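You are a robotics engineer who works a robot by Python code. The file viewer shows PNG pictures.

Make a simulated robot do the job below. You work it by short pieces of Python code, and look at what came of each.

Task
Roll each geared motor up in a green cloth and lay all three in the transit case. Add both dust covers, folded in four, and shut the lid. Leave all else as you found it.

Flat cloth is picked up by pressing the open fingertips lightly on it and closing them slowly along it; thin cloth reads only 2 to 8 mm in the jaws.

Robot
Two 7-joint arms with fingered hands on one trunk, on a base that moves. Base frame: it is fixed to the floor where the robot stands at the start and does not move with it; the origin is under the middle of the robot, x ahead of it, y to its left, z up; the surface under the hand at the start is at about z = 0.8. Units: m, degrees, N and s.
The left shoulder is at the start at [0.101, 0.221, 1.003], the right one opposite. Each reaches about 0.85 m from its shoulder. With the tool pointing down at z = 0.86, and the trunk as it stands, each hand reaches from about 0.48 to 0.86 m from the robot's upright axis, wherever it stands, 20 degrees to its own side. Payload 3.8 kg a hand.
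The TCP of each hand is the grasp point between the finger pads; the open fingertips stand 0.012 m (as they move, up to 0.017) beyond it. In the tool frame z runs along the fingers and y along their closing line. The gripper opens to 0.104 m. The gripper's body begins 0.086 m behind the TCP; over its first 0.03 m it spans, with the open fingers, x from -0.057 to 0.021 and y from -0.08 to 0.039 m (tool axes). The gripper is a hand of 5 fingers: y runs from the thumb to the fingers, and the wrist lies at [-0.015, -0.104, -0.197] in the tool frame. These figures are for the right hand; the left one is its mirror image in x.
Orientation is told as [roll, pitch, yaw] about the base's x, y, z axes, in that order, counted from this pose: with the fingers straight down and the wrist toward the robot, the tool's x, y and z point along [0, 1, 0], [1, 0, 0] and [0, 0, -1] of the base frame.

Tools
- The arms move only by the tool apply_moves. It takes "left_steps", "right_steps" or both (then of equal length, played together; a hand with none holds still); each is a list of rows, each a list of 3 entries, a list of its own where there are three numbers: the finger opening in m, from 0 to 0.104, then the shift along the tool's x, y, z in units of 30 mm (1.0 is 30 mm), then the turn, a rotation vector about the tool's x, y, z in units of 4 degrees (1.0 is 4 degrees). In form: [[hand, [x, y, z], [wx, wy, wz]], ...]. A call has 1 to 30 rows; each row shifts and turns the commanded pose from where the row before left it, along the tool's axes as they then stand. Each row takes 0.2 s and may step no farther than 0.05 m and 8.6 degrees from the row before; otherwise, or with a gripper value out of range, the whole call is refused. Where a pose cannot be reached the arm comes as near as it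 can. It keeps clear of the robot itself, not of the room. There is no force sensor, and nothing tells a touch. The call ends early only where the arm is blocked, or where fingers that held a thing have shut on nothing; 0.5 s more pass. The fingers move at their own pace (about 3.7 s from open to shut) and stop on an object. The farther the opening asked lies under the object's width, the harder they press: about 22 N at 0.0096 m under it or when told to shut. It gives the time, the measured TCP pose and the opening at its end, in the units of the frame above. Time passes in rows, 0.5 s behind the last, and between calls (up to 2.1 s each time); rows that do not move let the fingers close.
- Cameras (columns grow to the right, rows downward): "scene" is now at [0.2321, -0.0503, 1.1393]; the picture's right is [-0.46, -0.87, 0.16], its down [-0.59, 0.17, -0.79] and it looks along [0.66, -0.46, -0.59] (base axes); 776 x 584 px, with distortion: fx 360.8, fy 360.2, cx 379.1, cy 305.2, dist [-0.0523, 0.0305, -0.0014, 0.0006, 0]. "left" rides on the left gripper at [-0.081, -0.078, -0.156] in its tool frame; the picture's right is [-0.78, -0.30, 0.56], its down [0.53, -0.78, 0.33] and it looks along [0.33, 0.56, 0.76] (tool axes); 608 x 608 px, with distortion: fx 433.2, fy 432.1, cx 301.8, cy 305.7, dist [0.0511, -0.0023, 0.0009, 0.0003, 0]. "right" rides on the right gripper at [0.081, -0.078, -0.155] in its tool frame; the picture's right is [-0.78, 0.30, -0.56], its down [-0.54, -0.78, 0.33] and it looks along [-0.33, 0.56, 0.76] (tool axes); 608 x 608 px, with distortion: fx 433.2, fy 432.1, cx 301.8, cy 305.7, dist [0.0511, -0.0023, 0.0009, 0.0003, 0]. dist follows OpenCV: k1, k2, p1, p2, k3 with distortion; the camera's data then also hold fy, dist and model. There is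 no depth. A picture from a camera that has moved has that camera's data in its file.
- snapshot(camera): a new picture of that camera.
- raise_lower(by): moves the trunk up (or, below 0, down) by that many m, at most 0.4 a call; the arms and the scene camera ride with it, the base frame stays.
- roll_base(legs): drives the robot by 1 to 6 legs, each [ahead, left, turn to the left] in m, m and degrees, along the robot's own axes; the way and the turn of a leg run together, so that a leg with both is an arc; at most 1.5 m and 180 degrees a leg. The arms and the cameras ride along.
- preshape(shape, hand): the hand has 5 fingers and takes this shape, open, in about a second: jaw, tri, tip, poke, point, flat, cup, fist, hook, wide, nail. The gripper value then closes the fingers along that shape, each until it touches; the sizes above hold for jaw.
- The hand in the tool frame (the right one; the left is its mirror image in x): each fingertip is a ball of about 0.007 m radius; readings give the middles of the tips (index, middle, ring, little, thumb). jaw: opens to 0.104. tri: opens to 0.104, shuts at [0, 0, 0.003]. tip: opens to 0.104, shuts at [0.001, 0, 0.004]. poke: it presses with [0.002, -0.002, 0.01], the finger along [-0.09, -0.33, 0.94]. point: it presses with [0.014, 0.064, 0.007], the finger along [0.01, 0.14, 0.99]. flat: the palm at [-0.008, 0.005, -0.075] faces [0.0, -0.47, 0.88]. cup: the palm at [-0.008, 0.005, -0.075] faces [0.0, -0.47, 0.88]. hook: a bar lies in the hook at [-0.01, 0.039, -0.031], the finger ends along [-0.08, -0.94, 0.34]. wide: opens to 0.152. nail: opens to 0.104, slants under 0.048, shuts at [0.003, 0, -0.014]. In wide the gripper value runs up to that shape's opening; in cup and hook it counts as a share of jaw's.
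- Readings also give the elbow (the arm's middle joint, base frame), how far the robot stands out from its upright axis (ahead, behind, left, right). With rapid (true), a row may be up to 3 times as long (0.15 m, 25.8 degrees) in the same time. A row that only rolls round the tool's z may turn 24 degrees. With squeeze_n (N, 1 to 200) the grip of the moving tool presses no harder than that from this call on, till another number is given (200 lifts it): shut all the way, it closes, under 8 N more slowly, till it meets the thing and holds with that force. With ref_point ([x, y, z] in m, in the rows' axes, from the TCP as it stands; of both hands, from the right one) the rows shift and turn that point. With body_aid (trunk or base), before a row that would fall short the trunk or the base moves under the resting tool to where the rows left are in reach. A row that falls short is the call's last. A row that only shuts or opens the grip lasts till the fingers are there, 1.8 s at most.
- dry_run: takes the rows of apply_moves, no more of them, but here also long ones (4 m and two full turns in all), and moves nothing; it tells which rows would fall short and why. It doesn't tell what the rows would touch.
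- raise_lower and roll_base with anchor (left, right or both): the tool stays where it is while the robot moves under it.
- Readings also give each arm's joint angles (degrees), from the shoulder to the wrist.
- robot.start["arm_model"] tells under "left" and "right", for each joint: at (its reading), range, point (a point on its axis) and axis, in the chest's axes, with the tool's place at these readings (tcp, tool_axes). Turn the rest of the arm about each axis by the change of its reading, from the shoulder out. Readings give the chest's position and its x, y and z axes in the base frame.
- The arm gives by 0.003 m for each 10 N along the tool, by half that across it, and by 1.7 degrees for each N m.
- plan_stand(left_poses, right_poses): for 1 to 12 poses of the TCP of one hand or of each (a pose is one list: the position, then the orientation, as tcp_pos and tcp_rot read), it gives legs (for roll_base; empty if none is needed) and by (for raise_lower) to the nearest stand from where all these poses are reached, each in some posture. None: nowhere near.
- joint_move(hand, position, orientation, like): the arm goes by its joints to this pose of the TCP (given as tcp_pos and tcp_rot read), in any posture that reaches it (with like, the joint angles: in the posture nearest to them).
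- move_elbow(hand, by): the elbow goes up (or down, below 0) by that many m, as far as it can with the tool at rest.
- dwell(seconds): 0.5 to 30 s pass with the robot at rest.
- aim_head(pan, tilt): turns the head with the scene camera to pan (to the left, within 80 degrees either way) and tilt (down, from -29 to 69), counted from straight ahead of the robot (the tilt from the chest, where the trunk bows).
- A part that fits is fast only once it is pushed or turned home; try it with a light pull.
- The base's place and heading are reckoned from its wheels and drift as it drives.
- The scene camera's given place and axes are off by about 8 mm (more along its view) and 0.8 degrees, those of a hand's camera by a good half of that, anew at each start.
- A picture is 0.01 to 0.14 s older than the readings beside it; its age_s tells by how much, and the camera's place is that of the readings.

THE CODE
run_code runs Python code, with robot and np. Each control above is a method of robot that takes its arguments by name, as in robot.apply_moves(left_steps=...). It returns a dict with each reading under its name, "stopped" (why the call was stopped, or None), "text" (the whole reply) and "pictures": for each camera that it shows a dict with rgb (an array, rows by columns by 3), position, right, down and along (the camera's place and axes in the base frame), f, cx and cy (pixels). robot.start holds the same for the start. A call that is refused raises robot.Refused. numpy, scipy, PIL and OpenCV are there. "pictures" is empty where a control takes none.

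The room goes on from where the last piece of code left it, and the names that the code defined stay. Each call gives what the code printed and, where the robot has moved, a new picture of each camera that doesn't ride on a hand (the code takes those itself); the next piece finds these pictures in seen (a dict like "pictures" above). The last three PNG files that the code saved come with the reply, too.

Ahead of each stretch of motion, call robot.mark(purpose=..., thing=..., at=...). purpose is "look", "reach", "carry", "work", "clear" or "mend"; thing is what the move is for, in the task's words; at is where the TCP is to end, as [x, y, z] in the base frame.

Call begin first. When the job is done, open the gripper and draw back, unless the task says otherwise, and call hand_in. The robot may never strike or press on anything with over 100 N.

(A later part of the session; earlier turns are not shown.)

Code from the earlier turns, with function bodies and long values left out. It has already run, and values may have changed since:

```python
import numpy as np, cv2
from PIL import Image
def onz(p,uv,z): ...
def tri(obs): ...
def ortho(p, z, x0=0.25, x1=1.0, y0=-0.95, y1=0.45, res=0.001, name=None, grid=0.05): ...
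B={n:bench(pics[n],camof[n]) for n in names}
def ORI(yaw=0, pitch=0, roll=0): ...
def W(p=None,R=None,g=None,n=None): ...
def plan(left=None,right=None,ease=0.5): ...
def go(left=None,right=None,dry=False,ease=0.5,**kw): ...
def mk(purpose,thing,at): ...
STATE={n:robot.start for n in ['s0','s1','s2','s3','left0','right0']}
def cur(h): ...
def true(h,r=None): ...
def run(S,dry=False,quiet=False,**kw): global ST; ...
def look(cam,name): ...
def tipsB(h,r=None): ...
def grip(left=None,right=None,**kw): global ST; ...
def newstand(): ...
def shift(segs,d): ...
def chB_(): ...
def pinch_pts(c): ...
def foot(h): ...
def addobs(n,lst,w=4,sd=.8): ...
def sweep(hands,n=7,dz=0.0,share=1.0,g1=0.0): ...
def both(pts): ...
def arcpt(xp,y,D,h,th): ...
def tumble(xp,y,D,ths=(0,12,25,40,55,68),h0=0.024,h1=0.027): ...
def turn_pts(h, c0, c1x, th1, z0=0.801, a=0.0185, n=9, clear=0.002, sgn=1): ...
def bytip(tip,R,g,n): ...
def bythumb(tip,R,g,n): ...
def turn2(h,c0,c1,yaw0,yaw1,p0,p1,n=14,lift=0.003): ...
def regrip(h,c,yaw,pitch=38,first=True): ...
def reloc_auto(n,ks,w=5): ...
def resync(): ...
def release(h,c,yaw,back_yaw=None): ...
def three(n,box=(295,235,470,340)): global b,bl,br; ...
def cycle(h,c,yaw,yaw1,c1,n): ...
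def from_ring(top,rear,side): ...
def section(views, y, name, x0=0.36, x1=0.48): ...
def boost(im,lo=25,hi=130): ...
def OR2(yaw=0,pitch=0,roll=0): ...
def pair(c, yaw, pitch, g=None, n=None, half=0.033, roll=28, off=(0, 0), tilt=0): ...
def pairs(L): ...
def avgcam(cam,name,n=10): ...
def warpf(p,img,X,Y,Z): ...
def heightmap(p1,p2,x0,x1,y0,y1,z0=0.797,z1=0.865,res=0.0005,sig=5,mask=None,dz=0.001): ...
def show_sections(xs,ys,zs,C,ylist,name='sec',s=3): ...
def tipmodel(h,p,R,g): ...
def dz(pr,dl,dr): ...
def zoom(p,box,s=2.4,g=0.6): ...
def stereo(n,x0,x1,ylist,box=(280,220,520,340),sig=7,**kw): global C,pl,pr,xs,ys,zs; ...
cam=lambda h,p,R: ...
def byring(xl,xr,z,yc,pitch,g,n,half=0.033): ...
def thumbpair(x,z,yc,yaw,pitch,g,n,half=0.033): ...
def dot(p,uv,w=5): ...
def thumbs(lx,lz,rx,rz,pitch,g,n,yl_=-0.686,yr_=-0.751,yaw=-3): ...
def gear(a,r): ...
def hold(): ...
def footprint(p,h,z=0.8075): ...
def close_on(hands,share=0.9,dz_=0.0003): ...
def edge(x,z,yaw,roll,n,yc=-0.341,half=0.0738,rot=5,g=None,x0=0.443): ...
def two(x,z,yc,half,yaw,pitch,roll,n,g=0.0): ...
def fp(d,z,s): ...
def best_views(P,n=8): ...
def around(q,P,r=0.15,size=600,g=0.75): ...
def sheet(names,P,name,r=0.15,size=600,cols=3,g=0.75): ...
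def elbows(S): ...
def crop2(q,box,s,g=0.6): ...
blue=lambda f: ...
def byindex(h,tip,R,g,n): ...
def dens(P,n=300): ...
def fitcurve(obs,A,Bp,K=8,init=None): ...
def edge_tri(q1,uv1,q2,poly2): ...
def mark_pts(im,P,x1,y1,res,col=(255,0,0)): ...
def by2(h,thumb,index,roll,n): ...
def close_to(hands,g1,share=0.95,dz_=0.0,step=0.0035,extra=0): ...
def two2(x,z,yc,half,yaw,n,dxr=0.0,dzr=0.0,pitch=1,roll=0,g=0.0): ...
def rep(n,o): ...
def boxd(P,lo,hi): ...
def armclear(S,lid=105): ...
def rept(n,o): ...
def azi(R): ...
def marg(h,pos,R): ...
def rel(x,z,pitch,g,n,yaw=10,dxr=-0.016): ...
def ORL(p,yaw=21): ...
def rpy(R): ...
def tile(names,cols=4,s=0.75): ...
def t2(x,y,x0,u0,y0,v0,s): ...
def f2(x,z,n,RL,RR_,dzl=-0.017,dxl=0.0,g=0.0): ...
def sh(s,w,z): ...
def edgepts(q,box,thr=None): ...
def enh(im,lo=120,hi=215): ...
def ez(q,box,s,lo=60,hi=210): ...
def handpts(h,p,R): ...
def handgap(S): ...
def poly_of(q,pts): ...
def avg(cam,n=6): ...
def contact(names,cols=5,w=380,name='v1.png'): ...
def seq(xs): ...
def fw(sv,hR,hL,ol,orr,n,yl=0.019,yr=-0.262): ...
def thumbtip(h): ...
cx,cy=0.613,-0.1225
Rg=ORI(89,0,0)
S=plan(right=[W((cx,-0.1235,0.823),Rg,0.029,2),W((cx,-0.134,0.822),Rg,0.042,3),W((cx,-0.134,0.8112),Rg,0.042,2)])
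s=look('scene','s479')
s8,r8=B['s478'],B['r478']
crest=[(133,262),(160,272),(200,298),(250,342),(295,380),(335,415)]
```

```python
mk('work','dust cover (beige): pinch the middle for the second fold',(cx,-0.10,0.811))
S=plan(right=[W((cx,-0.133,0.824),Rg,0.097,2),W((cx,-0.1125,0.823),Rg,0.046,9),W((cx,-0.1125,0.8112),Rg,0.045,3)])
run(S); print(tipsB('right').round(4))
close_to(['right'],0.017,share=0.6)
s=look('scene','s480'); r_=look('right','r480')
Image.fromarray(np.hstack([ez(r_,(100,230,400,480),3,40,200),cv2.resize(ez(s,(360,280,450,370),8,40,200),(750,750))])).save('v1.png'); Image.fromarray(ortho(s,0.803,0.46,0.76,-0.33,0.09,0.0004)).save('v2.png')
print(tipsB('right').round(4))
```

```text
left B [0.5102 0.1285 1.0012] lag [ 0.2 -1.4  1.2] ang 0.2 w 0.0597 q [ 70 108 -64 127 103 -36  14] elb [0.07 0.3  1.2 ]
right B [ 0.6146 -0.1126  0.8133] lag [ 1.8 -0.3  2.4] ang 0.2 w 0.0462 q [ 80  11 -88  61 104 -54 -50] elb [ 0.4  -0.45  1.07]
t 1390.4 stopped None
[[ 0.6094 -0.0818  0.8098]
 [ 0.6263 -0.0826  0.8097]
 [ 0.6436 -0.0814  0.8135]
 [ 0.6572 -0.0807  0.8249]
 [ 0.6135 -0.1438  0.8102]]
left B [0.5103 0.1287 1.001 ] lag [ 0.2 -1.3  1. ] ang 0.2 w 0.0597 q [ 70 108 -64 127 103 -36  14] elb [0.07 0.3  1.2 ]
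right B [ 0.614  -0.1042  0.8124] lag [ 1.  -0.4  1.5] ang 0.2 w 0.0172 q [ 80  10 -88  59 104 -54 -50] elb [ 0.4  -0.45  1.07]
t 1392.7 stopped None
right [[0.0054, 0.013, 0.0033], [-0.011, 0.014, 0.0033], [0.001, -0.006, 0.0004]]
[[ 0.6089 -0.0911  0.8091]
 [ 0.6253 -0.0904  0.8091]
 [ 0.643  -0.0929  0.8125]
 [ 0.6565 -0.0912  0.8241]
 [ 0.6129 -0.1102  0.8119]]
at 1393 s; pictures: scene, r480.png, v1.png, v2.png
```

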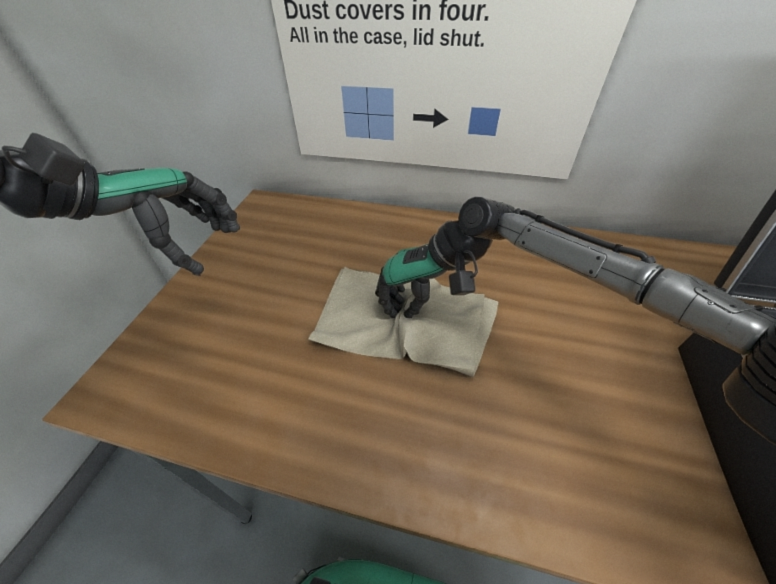

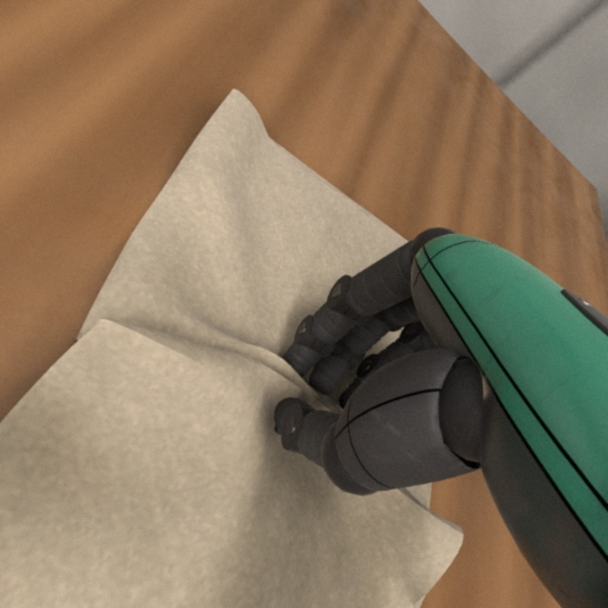

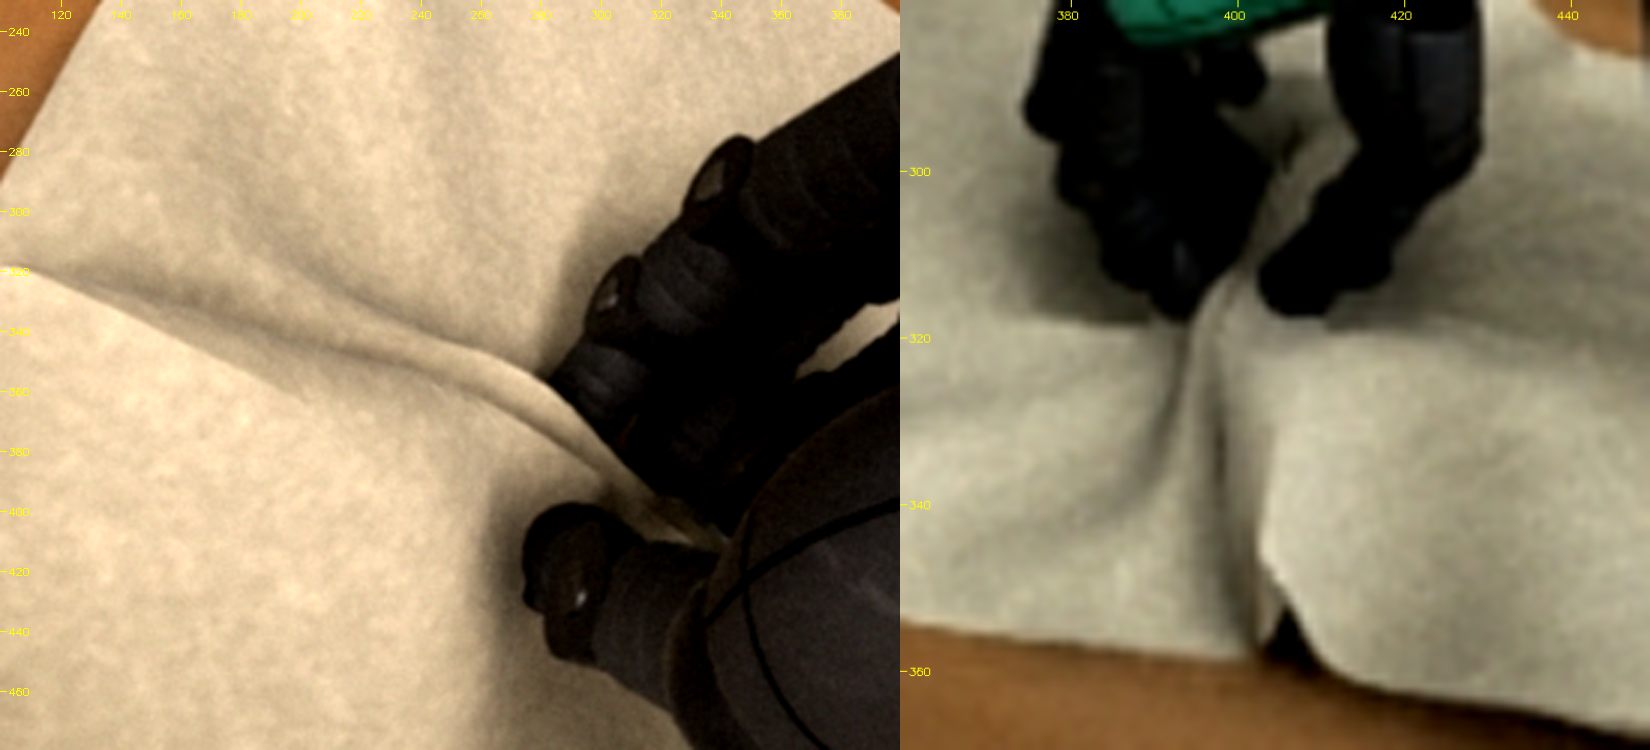

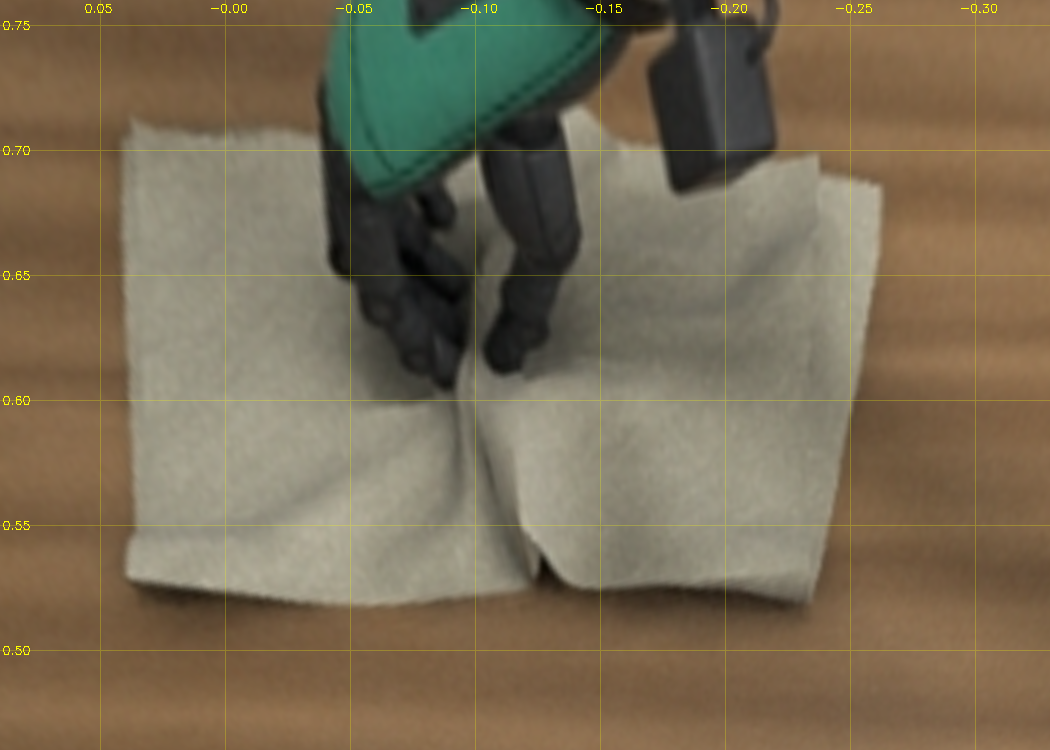

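```python
mk('mend','dust cover (beige): spread the top layer back',(cx,-0.117,0.811))
p,R=cur('right'); n=18
S={'right':[(np.array([cx,p[1]+(-0.117-p[1])*i/n,0.8106]),Rg,0.017+(0.074-0.017)*i/n) for i in range(1,n+1)]}
run(S)
s=look('scene','s481'); r_=look('right','r481')
Image.fromarray(ez(s,(260,200,560,430),4,30,200)).save('v1.png'); Image.fromarray(ortho(s,0.803,0.46,0.76,-0.33,0.09,0.0004)).save('v2.png')
print(tipsB('right').round(4))
```

```text
left B [0.5102 0.1286 1.0011] lag [ 0.1 -1.3  1.1] ang 0.2 w 0.0597 q [ 70 108 -64 127 103 -36  14] elb [0.07 0.3  1.2 ]
right B [ 0.614  -0.1159  0.813 ] lag [1.2 0.8 2.8] ang 0.1 w 0.0759 q [ 80  12 -87  61 103 -54 -50] elb [ 0.4  -0.46  1.07]
t 1397.9 stopped None
[[ 0.609  -0.0721  0.8086]
 [ 0.6259 -0.0698  0.8088]
 [ 0.6422 -0.0747  0.8123]
 [ 0.657  -0.0753  0.8255]
 [ 0.6123 -0.1632  0.8097]]
at 1398 s; pictures: scene, r481.png, v1.png, v2.png
```

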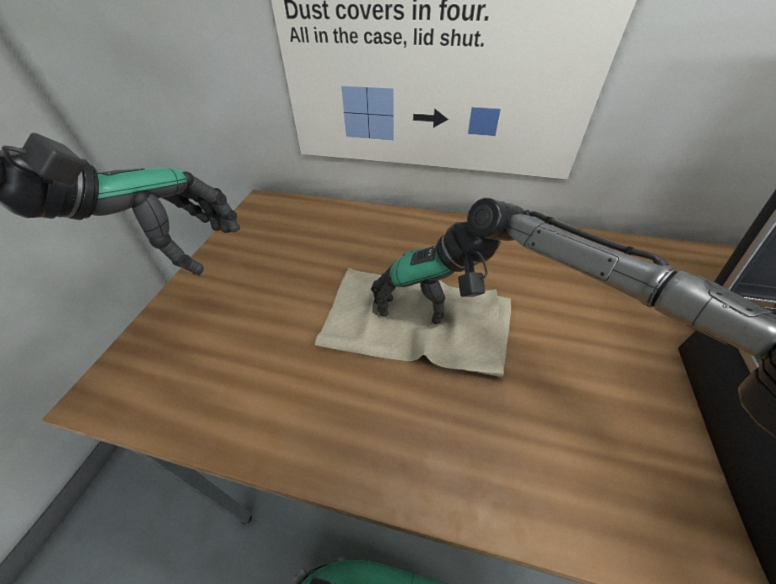

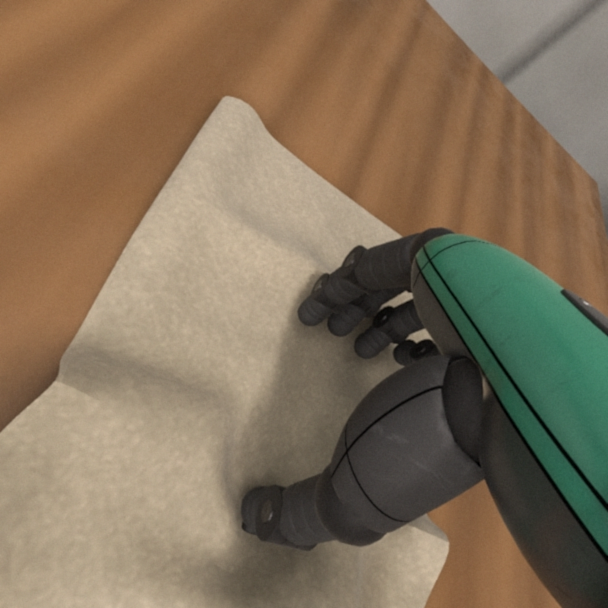

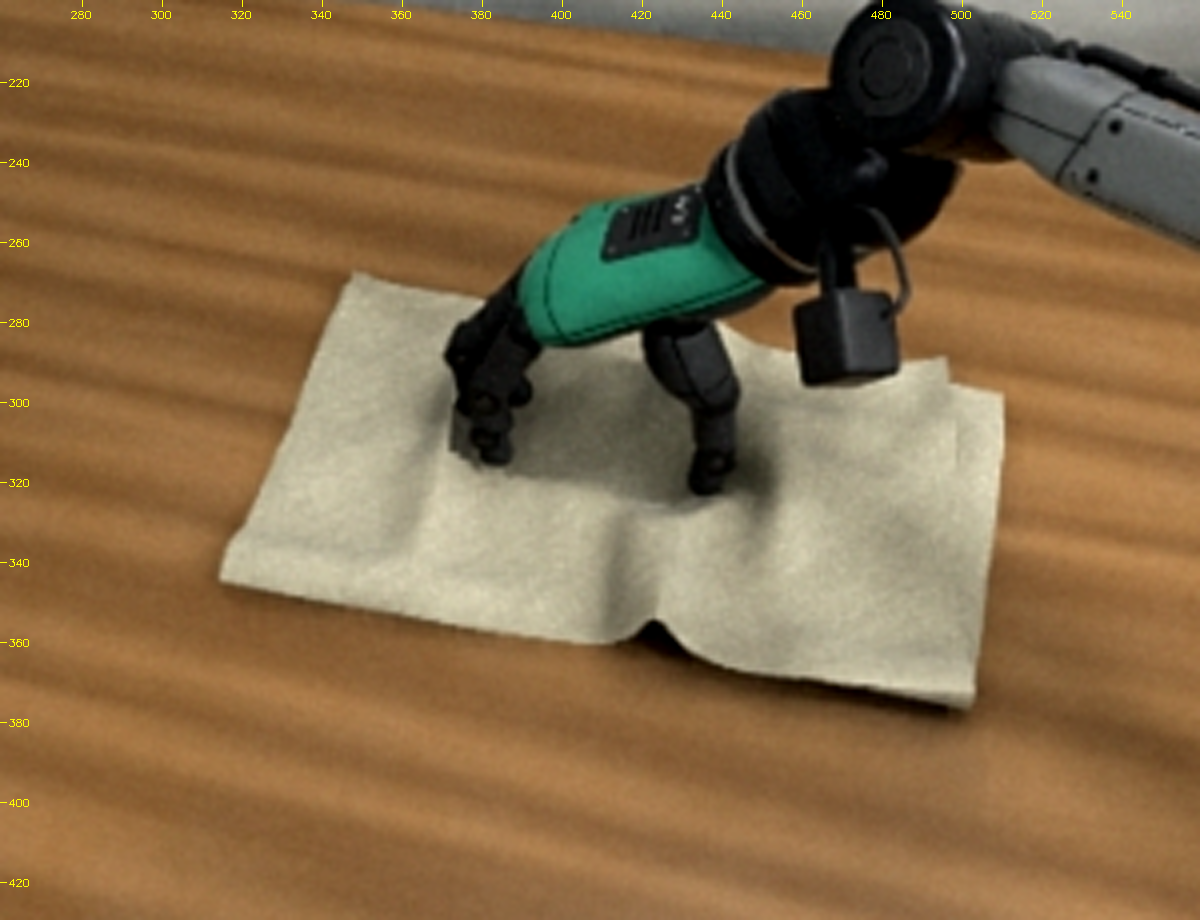

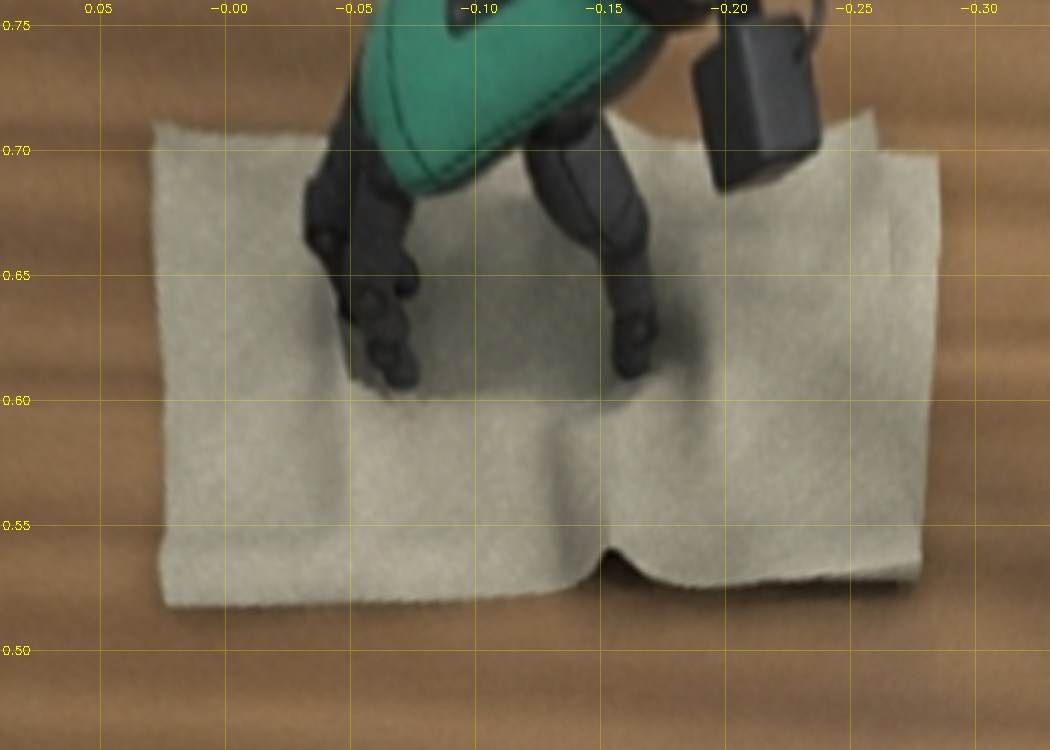

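```python
sa=avg('scene'); ra=avg('right')
Image.fromarray(np.hstack([ez(sa,(385,325,465,385),10,30,200),cv2.resize(ez(ra,(0,300,160,460),4,60,200),(600,600))])).save('v1.png')
print('apex',tri([(sa,(423,354)),(ra,(58,380))]))
print([onz(sa,u,0.802).round(4).tolist() for u in [(314,345),(370,356),(408,360.5),(440,366.5),(470,370),(503,377)]])
ch=chB_()
for pos in [(0.52,-0.15,0.815),(0.54,-0.13,0.885)]:
    print(pos,[((yw,pt),marg('left',pos,ORI(yw,pt,0))) for yw in (0,-15,-30) for pt in (25,35,50)])
print(np.array(STATE['s452']['left_fingertips']).round(4),true('left',STATE['s452']))
```

```text
apex (array([ 0.5298, -0.1546,  0.8203]), [array([0.1, 0. ]), array([ 0.4, -0.3])])
[[0.5176, 0.0242, 0.802], [0.5187, -0.0718, 0.802], [0.5247, -0.1325, 0.802], [0.5255, -0.1831, 0.802], [0.5299, -0.2289, 0.802], [0.529, -0.2786, 0.802]]
(0.52, -0.15, 0.815) [((0, 25), 18.0), ((0, 35), 20.0), ((0, 50), 27.0), ((-15, 25), 15.0), ((-15, 35), 17.0), ((-15, 50), 24.0), ((-30, 25), 17.0), ((-30, 35), 18.0), ((-30, 50), 25.0)]
(0.54, -0.13, 0.885) [((0, 25), 11.0), ((0, 35), 11.0), ((0, 50), 16.0), ((-15, 25), 9.0), ((-15, 35), 3.0), ((-15, 50), 13.0), ((-30, 25), 11.0), ((-30, 35), 4.0), ((-30, 50), 15.0)]
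[[-0.0055  0.0209  0.0039]
 [ 0.0116  0.0203  0.004 ]
 [ 0.0272  0.0211 -0.0002]
 [ 0.0417  0.0238 -0.0123]
 [ 0.0005 -0.0228  0.0032]] (array([ 0.59789694, -0.06941201,  0.82023024]), array([[ 0.37563577,  0.92616873, -0.03330551],
       [ 0.92676574, -0.37532483,  0.01538007],
       [ 0.00174416, -0.03664371, -0.99932687]]))
at 1398 s; pictures: tmp_scene.png, tmp_right.png, v1.png
```

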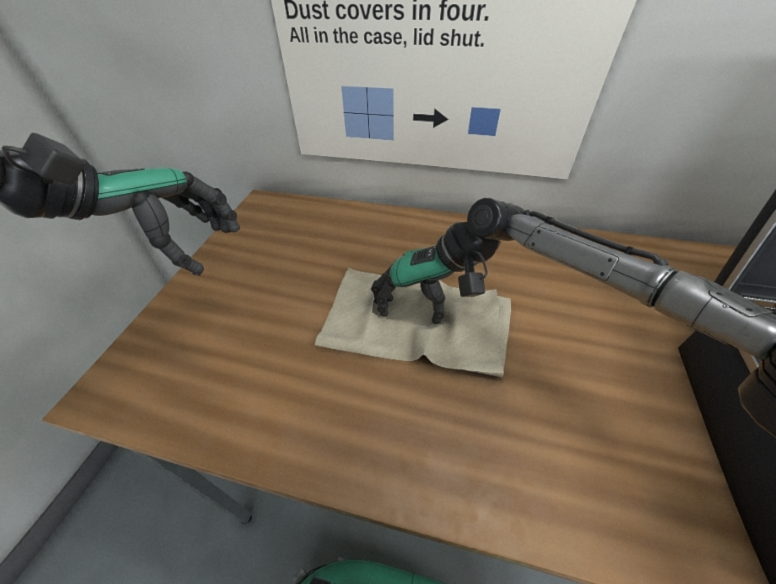

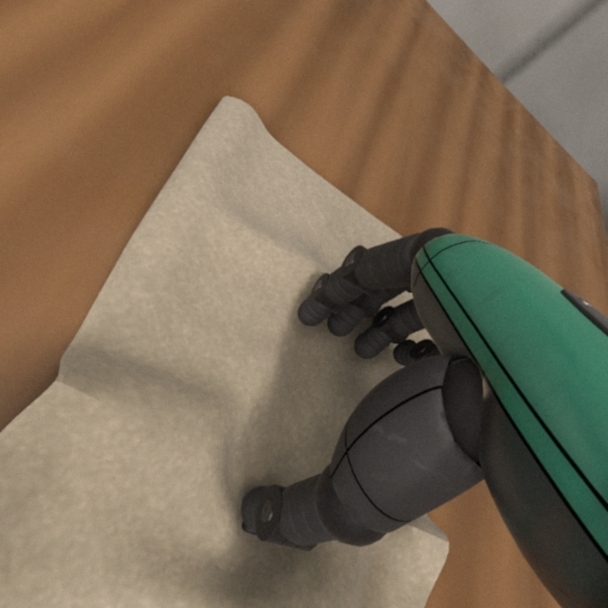

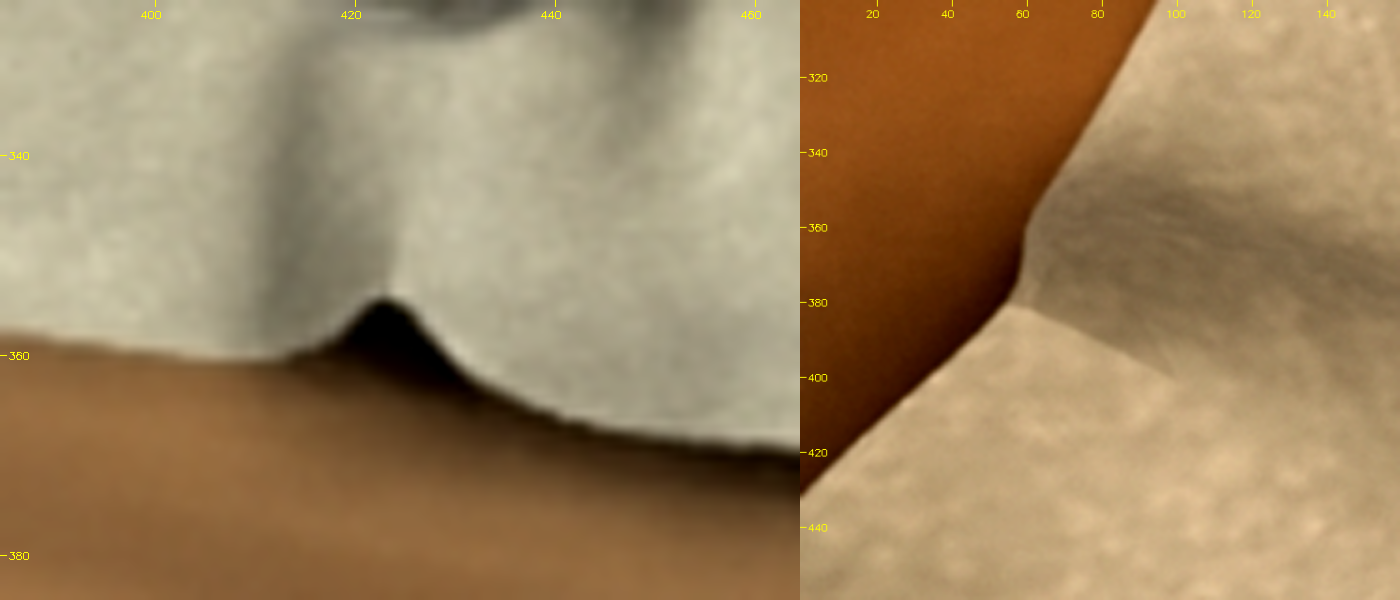

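```python
Rl1=ORI(-6,27,0); pr,_=cur('right')
tip0=np.array([0.514,-0.1535,0.8095])
L=[(W((0.505,0.09,0.975),ORI(-10,13,-14),0.055,3),W(pr+[0.002,0,0.03],Rg,0.076,3)),
   (W((0.505,-0.05,0.895),ORI(-8,21,-6),0.042,6),W((0.665,-0.128,0.885),ORI(87,0,-5),0.08,6)),
   (bythumb(tip0+[-0.008,0.008,0.018],Rl1,0.034,5),W((0.682,-0.132,0.895),ORI(86,0,-6),0.08,5)),
   (bythumb(tip0,Rl1,0.034,3),W((0.683,-0.132,0.895),ORI(86,0,-6),0.08,3))]
S=plan(**pairs(L)); elbows(S); handgap(S); armclear(S)
ok=run(S,dry=True)
S2=plan(**pairs(L+[(bythumb(tip0+[0.028,0.02,0.005],Rl1,0.034,4),W(n=4)),(W((0.545,-0.13,0.885),ORI(-6,42,0),0.0,6),W((0.635,-0.128,0.812),Rg,0.07,6))])); elbows(S2); handgap(S2); run(S2,dry=True)
```

```text
left elbow zmin 0.99 end [0.29 0.2  0.99] margin 1.0 j 3 qend [ 53.  44. -87. 126. -16. -76.  87.]
right elbow zmin 1.07 end [ 0.41 -0.44  1.1 ] margin 32.0 j 1 qend [ 87.   9. -81.  53. 101. -59. -51.]
hand gap (np.float64(0.135), (np.int64(1), np.int64(2)))
left axis to case (np.float64(0.428), 16, 23) lid (np.float64(0.527), 16, 23) table (np.float64(0.152), 16, 23)
right axis to case (np.float64(0.188), 0, 11) lid (np.float64(0.266), 12, 17) table (np.float64(0.216), 0, 23)
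17 rows: left hand would fall short: row 7, 8 (row 7: joint 4 at its end (1 is at the shoulder); short by 0.009 m and 1.0 degrees; another posture of the arm reaches the last pose; with body_aid the robot looks for a place from which the rows are in reach)
left elbow zmin 0.99 end [0.27 0.23 1.01] margin 1.0 j 3 qend [ 52.  51. -86. 132. -32. -75.  91.]
right elbow zmin 1.06 end [ 0.4  -0.44  1.06] margin 31.0 j 1 qend [ 78.  10. -82.  55. 101. -58. -54.]
hand gap (np.float64(0.077), (np.int64(1), np.int64(0)))
27 rows: left hand would fall short: row 7, 8 (row 7: joint 4 at its end (1 is at the shoulder); short by 0.009 m and 1.0 degrees; another posture of the arm reaches the last pose; with body_aid the robot looks for a place from which the rows are in reach)
at 1398 s; pictures: scene
```

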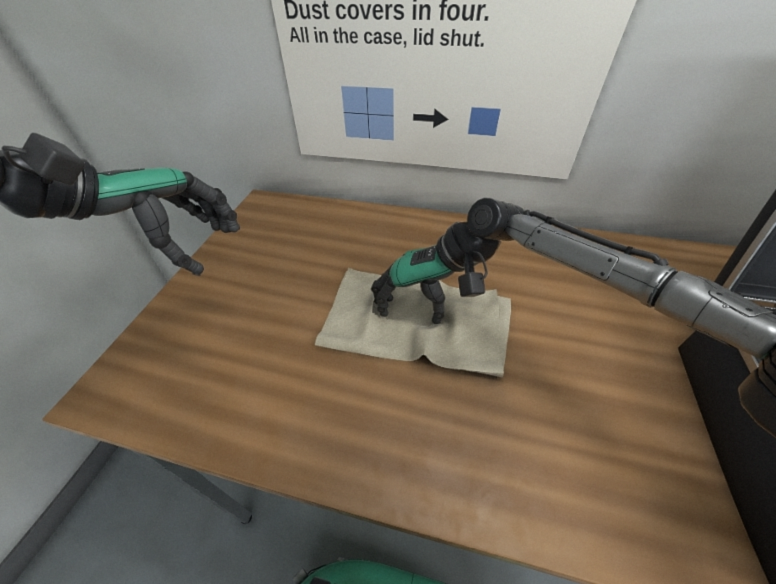

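```python
L=[(W((0.525,0.095,0.965),ORI(-9,11,-14),0.055,3),W(pr+[0.003,0,0.03],Rg,0.076,3)),
   (W((0.545,-0.04,0.878),ORI(-6,16,-5),0.042,6),W((0.665,-0.128,0.885),ORI(87,0,-5),0.08,6)),
   (bythumb(tip0+[-0.004,0.012,0.018],ORI(-6,25,0),0.034,5),W((0.682,-0.132,0.895),ORI(86,0,-6),0.08,5)),
   (bythumb(tip0,Rl1,0.034,3),W((0.683,-0.132,0.895),ORI(86,0,-6),0.08,3))]
S=plan(**pairs(L)); elbows(S); handgap(S)
print([tipmodel('left',*a)[4].round(3).tolist() for a in S['left'][8:]])
if run(S,dry=True):
    mk('reach','dust cover (beige): folded edge',S['left'][-1][0]); run(S)
    s=look('scene','s482'); l=look('left','l482')
    Image.fromarray(ez(l,(150,250,550,608),3,40,220)).save('v1.png')
    print(tipsB('left').round(4))
```

```text
left elbow zmin 0.98 end [0.28 0.2  0.98] margin 9.0 j 3 qend [ 49.  44. -83. 126. -17. -75.  85.]
right elbow zmin 1.07 end [ 0.41 -0.44  1.1 ] margin 32.0 j 1 qend [ 87.   9. -81.  53. 101. -59. -51.]
hand gap (np.float64(0.101), (np.int64(1), np.int64(1)))
[[0.518, -0.038, 0.867], [0.518, -0.062, 0.857], [0.515, -0.087, 0.849], [0.512, -0.111, 0.841], [0.51, -0.13, 0.834], [0.51, -0.141, 0.827], [0.511, -0.147, 0.82], [0.512, -0.151, 0.814], [0.514, -0.153, 0.809]]
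17 rows: every row is in reach
left B [ 0.5347 -0.1566  0.8241] lag [ 0.3 -1.   0.9] ang 0.1 w 0.0356 q [ 50  44 -82 126 -16 -75  84] elb [0.28 0.2  0.99]
right B [ 0.6842 -0.1327  0.8958] lag [ 1.2 -0.8  1. ] ang 0.3 w 0.0805 q [ 88   9 -83  52 104 -59 -53] elb [ 0.41 -0.44  1.11]
t 1401.7 stopped None
[[ 0.5557 -0.1653  0.8312]
 [ 0.5604 -0.1479  0.8327]
 [ 0.5597 -0.1315  0.835 ]
 [ 0.5582 -0.1157  0.8468]
 [ 0.5146 -0.1541  0.8101]]
at 1402 s; pictures: scene, s482.png, l482.png, v1.png
```

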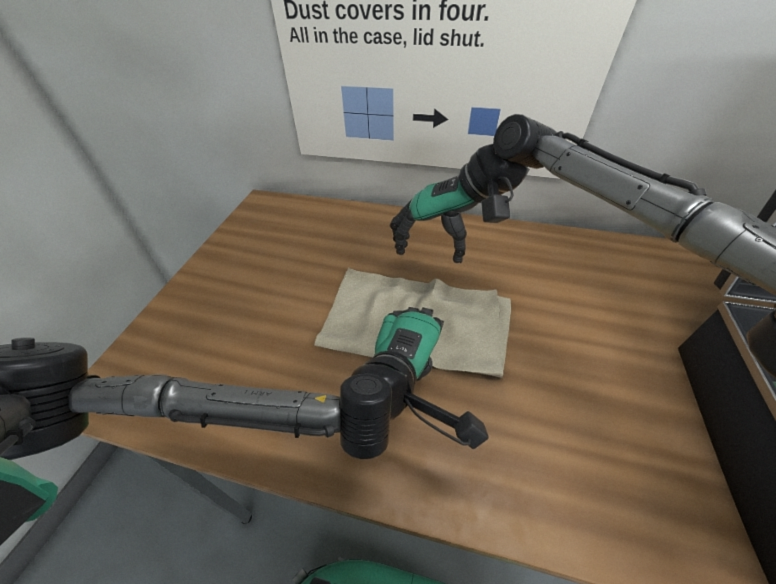

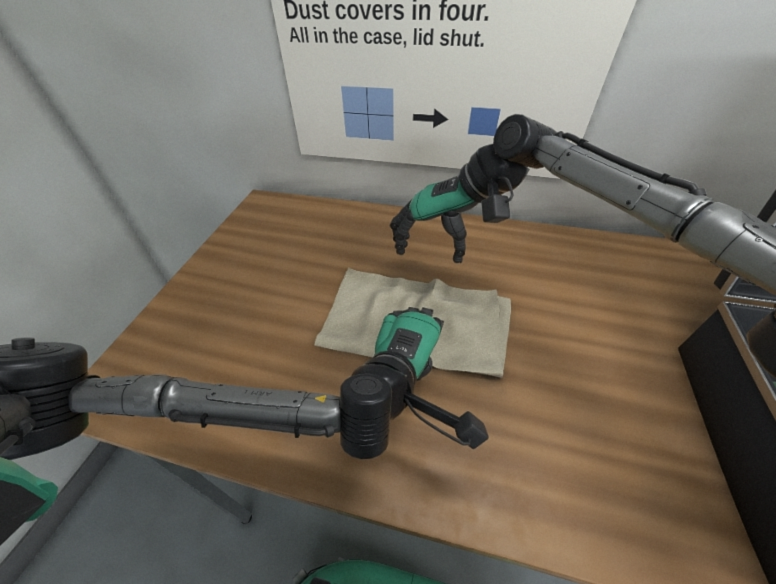

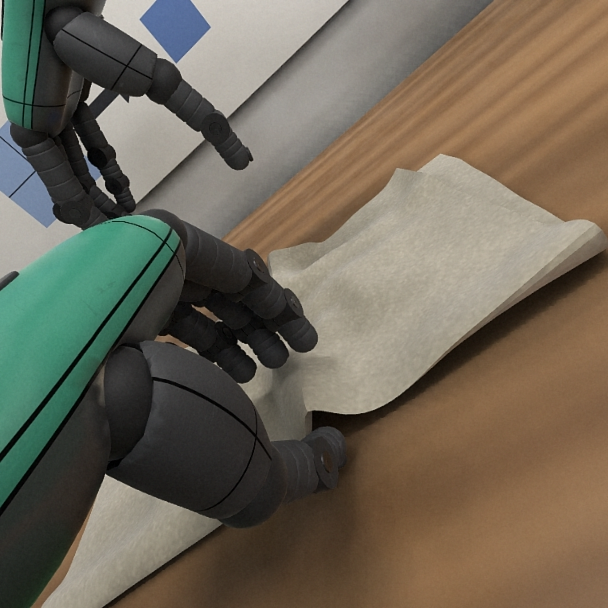

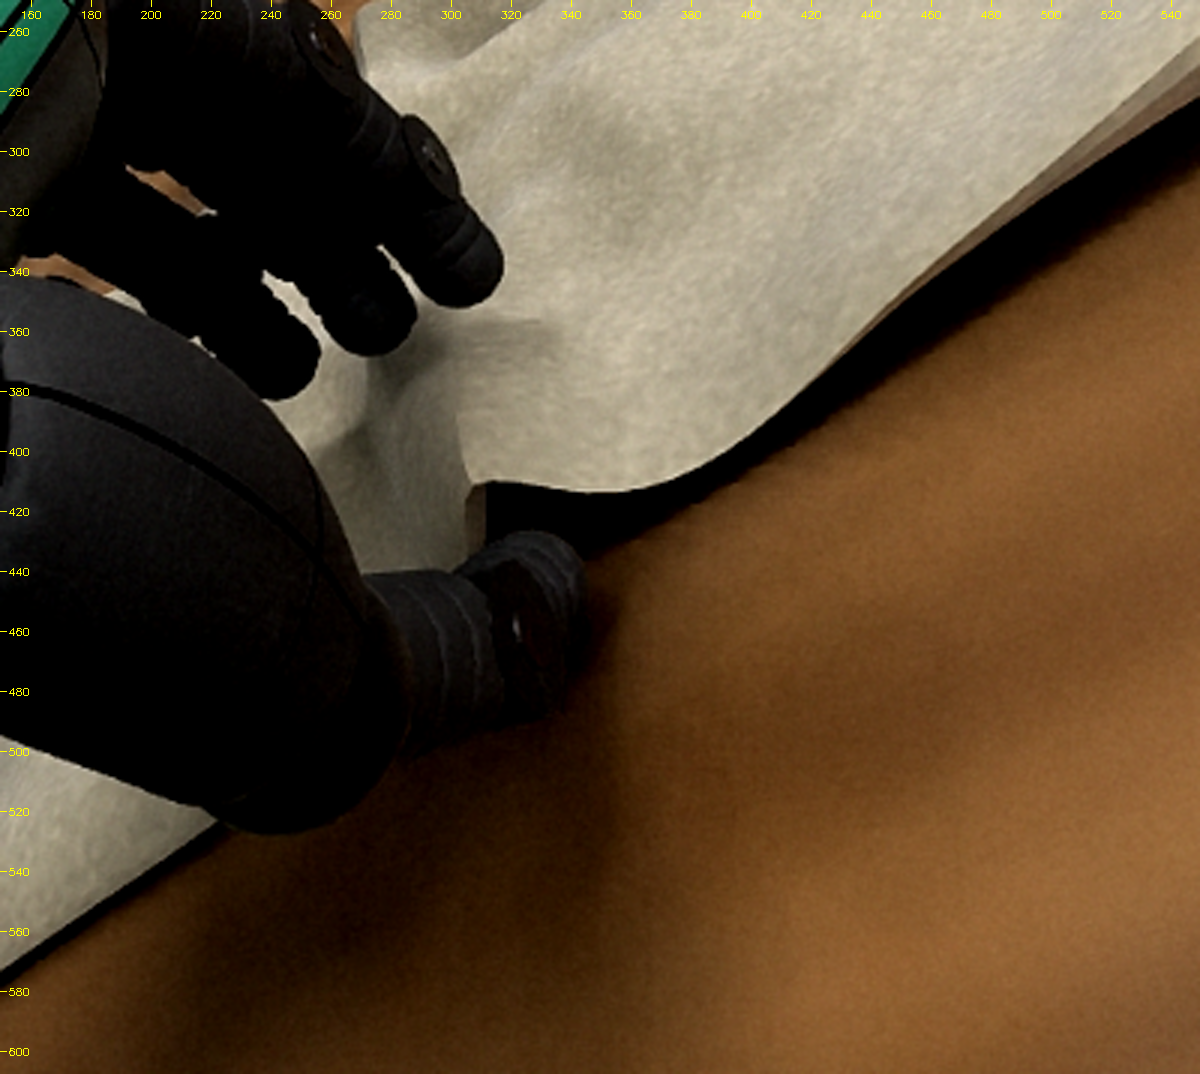

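```python
ap=tri([(sa,(423,354)),(l,(310,410)),(ra,(58,380))]); print(ap)
tip1=np.array([0.5425,ap[0][1]-0.0015,0.808])
S=plan(left=[bythumb(tip0+[0.008,tip1[1]-tip0[1],-0.0015],ORI(-5,28,0),0.034,2),bythumb(tip1,ORI(-4,29,0),0.034,4)])
if run(S,dry=True):
    run(S)
    s=look('scene','s483'); l=look('left','l483')
    Image.fromarray(ez(l,(150,250,550,608),3,20,220)).save('v1.png'); Image.fromarray(ortho(s,0.803,0.46,0.76,-0.33,0.09,0.0004)).save('v2.png')
    print(tipsB('left').round(4))
```

```text
(array([ 0.5301, -0.1542,  0.8184]), [array([-0.2,  0.6]), array([-0.6, -1.7]), array([0.9, 0.4])])
6 rows: every row is in reach
left B [ 0.5622 -0.1583  0.8246] lag [-0.3 -1.2  2.2] ang 0.1 w 0.0343 q [ 50  42 -81 121 -18 -74  85] elb [0.29 0.19 0.98]
right B [ 0.6838 -0.1325  0.896 ] lag [ 0.8 -0.7  1.2] ang 0.2 w 0.0805 q [ 88   9 -83  52 104 -59 -53] elb [ 0.41 -0.44  1.11]
t 1403.3 stopped None
[[ 0.5832 -0.1662  0.8324]
 [ 0.5872 -0.1486  0.834 ]
 [ 0.5858 -0.1323  0.8363]
 [ 0.5834 -0.1165  0.848 ]
 [ 0.5425 -0.1565  0.8099]]
at 1403 s; pictures: scene, l483.png, v1.png, v2.png
```

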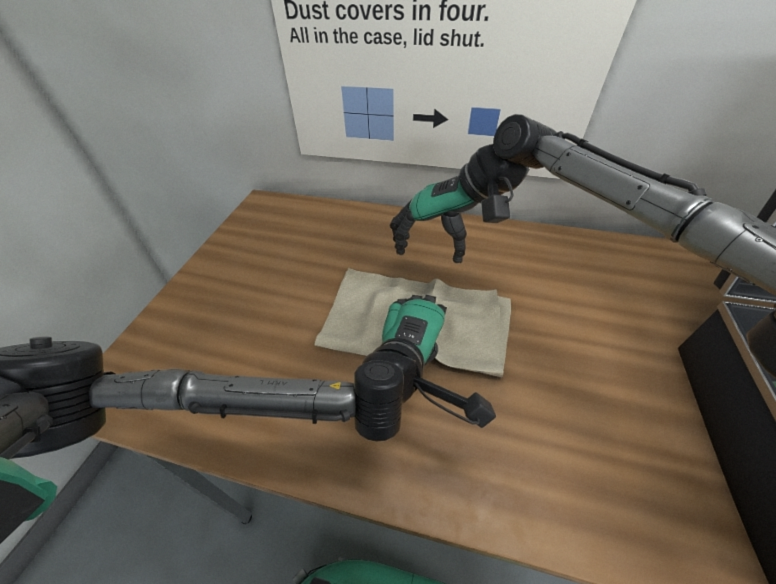

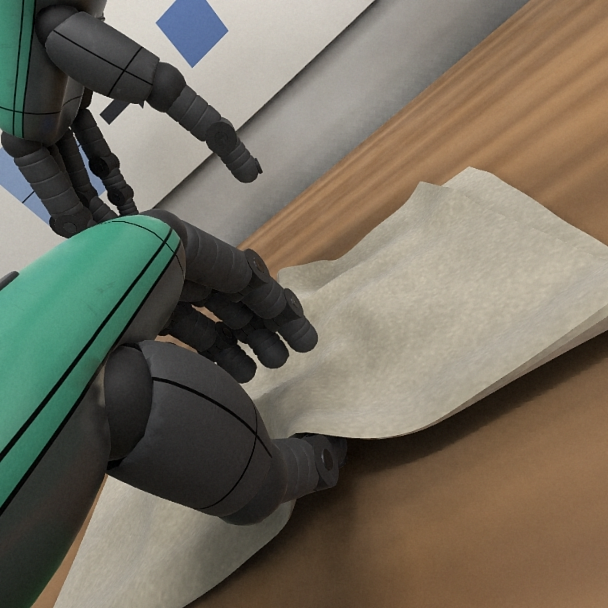

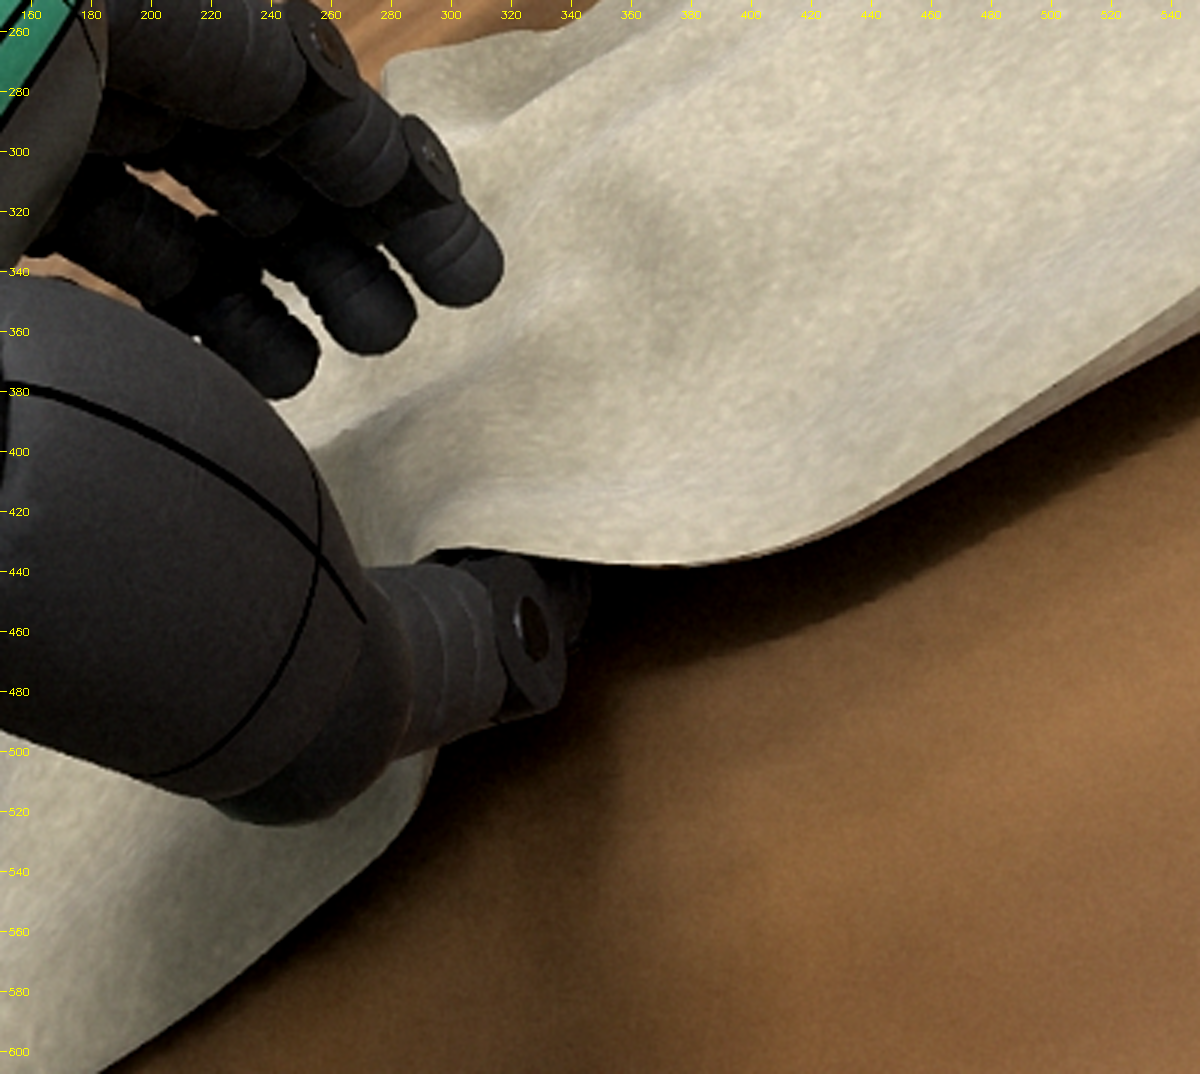

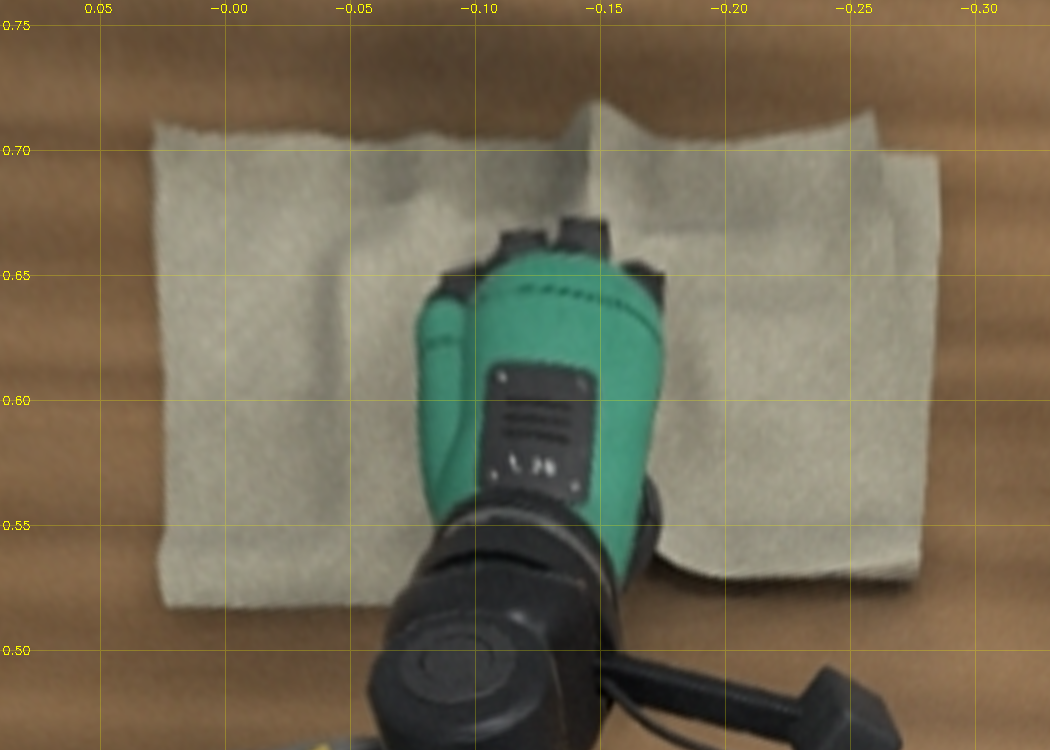

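```python
mk('work','dust cover (beige): raise the middle of the folded edge',(0.57,-0.127,0.83))
S=plan(left=[bythumb((0.548,-0.149,0.8095),ORI(-4,31,0),0.034,2),bythumb((0.551,-0.124,0.8125),ORI(-4,33,0),0.034,6)])
if run(S,dry=True):
    run(S)
    s=look('scene','s484'); l=look('left','l484')
    Image.fromarray(ez(l,(150,250,550,608),3,20,220)).save('v1.png'); Image.fromarray(ortho(s,0.803,0.46,0.76,-0.33,0.09,0.0004)).save('v2.png')
    print(tipsB('left').round(4))
```

```text
8 rows: every row is in reach
left B [ 0.5695 -0.1262  0.8293] lag [-0.4 -1.   1.1] ang 0.3 w 0.0356 q [ 50  48 -81 123 -23 -70  89] elb [0.27 0.21 0.99]
right B [ 0.6841 -0.1326  0.8958] lag [ 1.1 -0.7  1. ] ang 0.3 w 0.0805 q [ 88   9 -83  52 104 -59 -53] elb [ 0.41 -0.44  1.11]
t 1405.4 stopped None
[[ 0.5899 -0.1341  0.8386]
 [ 0.5938 -0.1166  0.8404]
 [ 0.5923 -0.1002  0.8425]
 [ 0.5891 -0.0844  0.854 ]
 [ 0.5497 -0.1245  0.8124]]
at 1405 s; pictures: scene, l484.png, v1.png, v2.png
```

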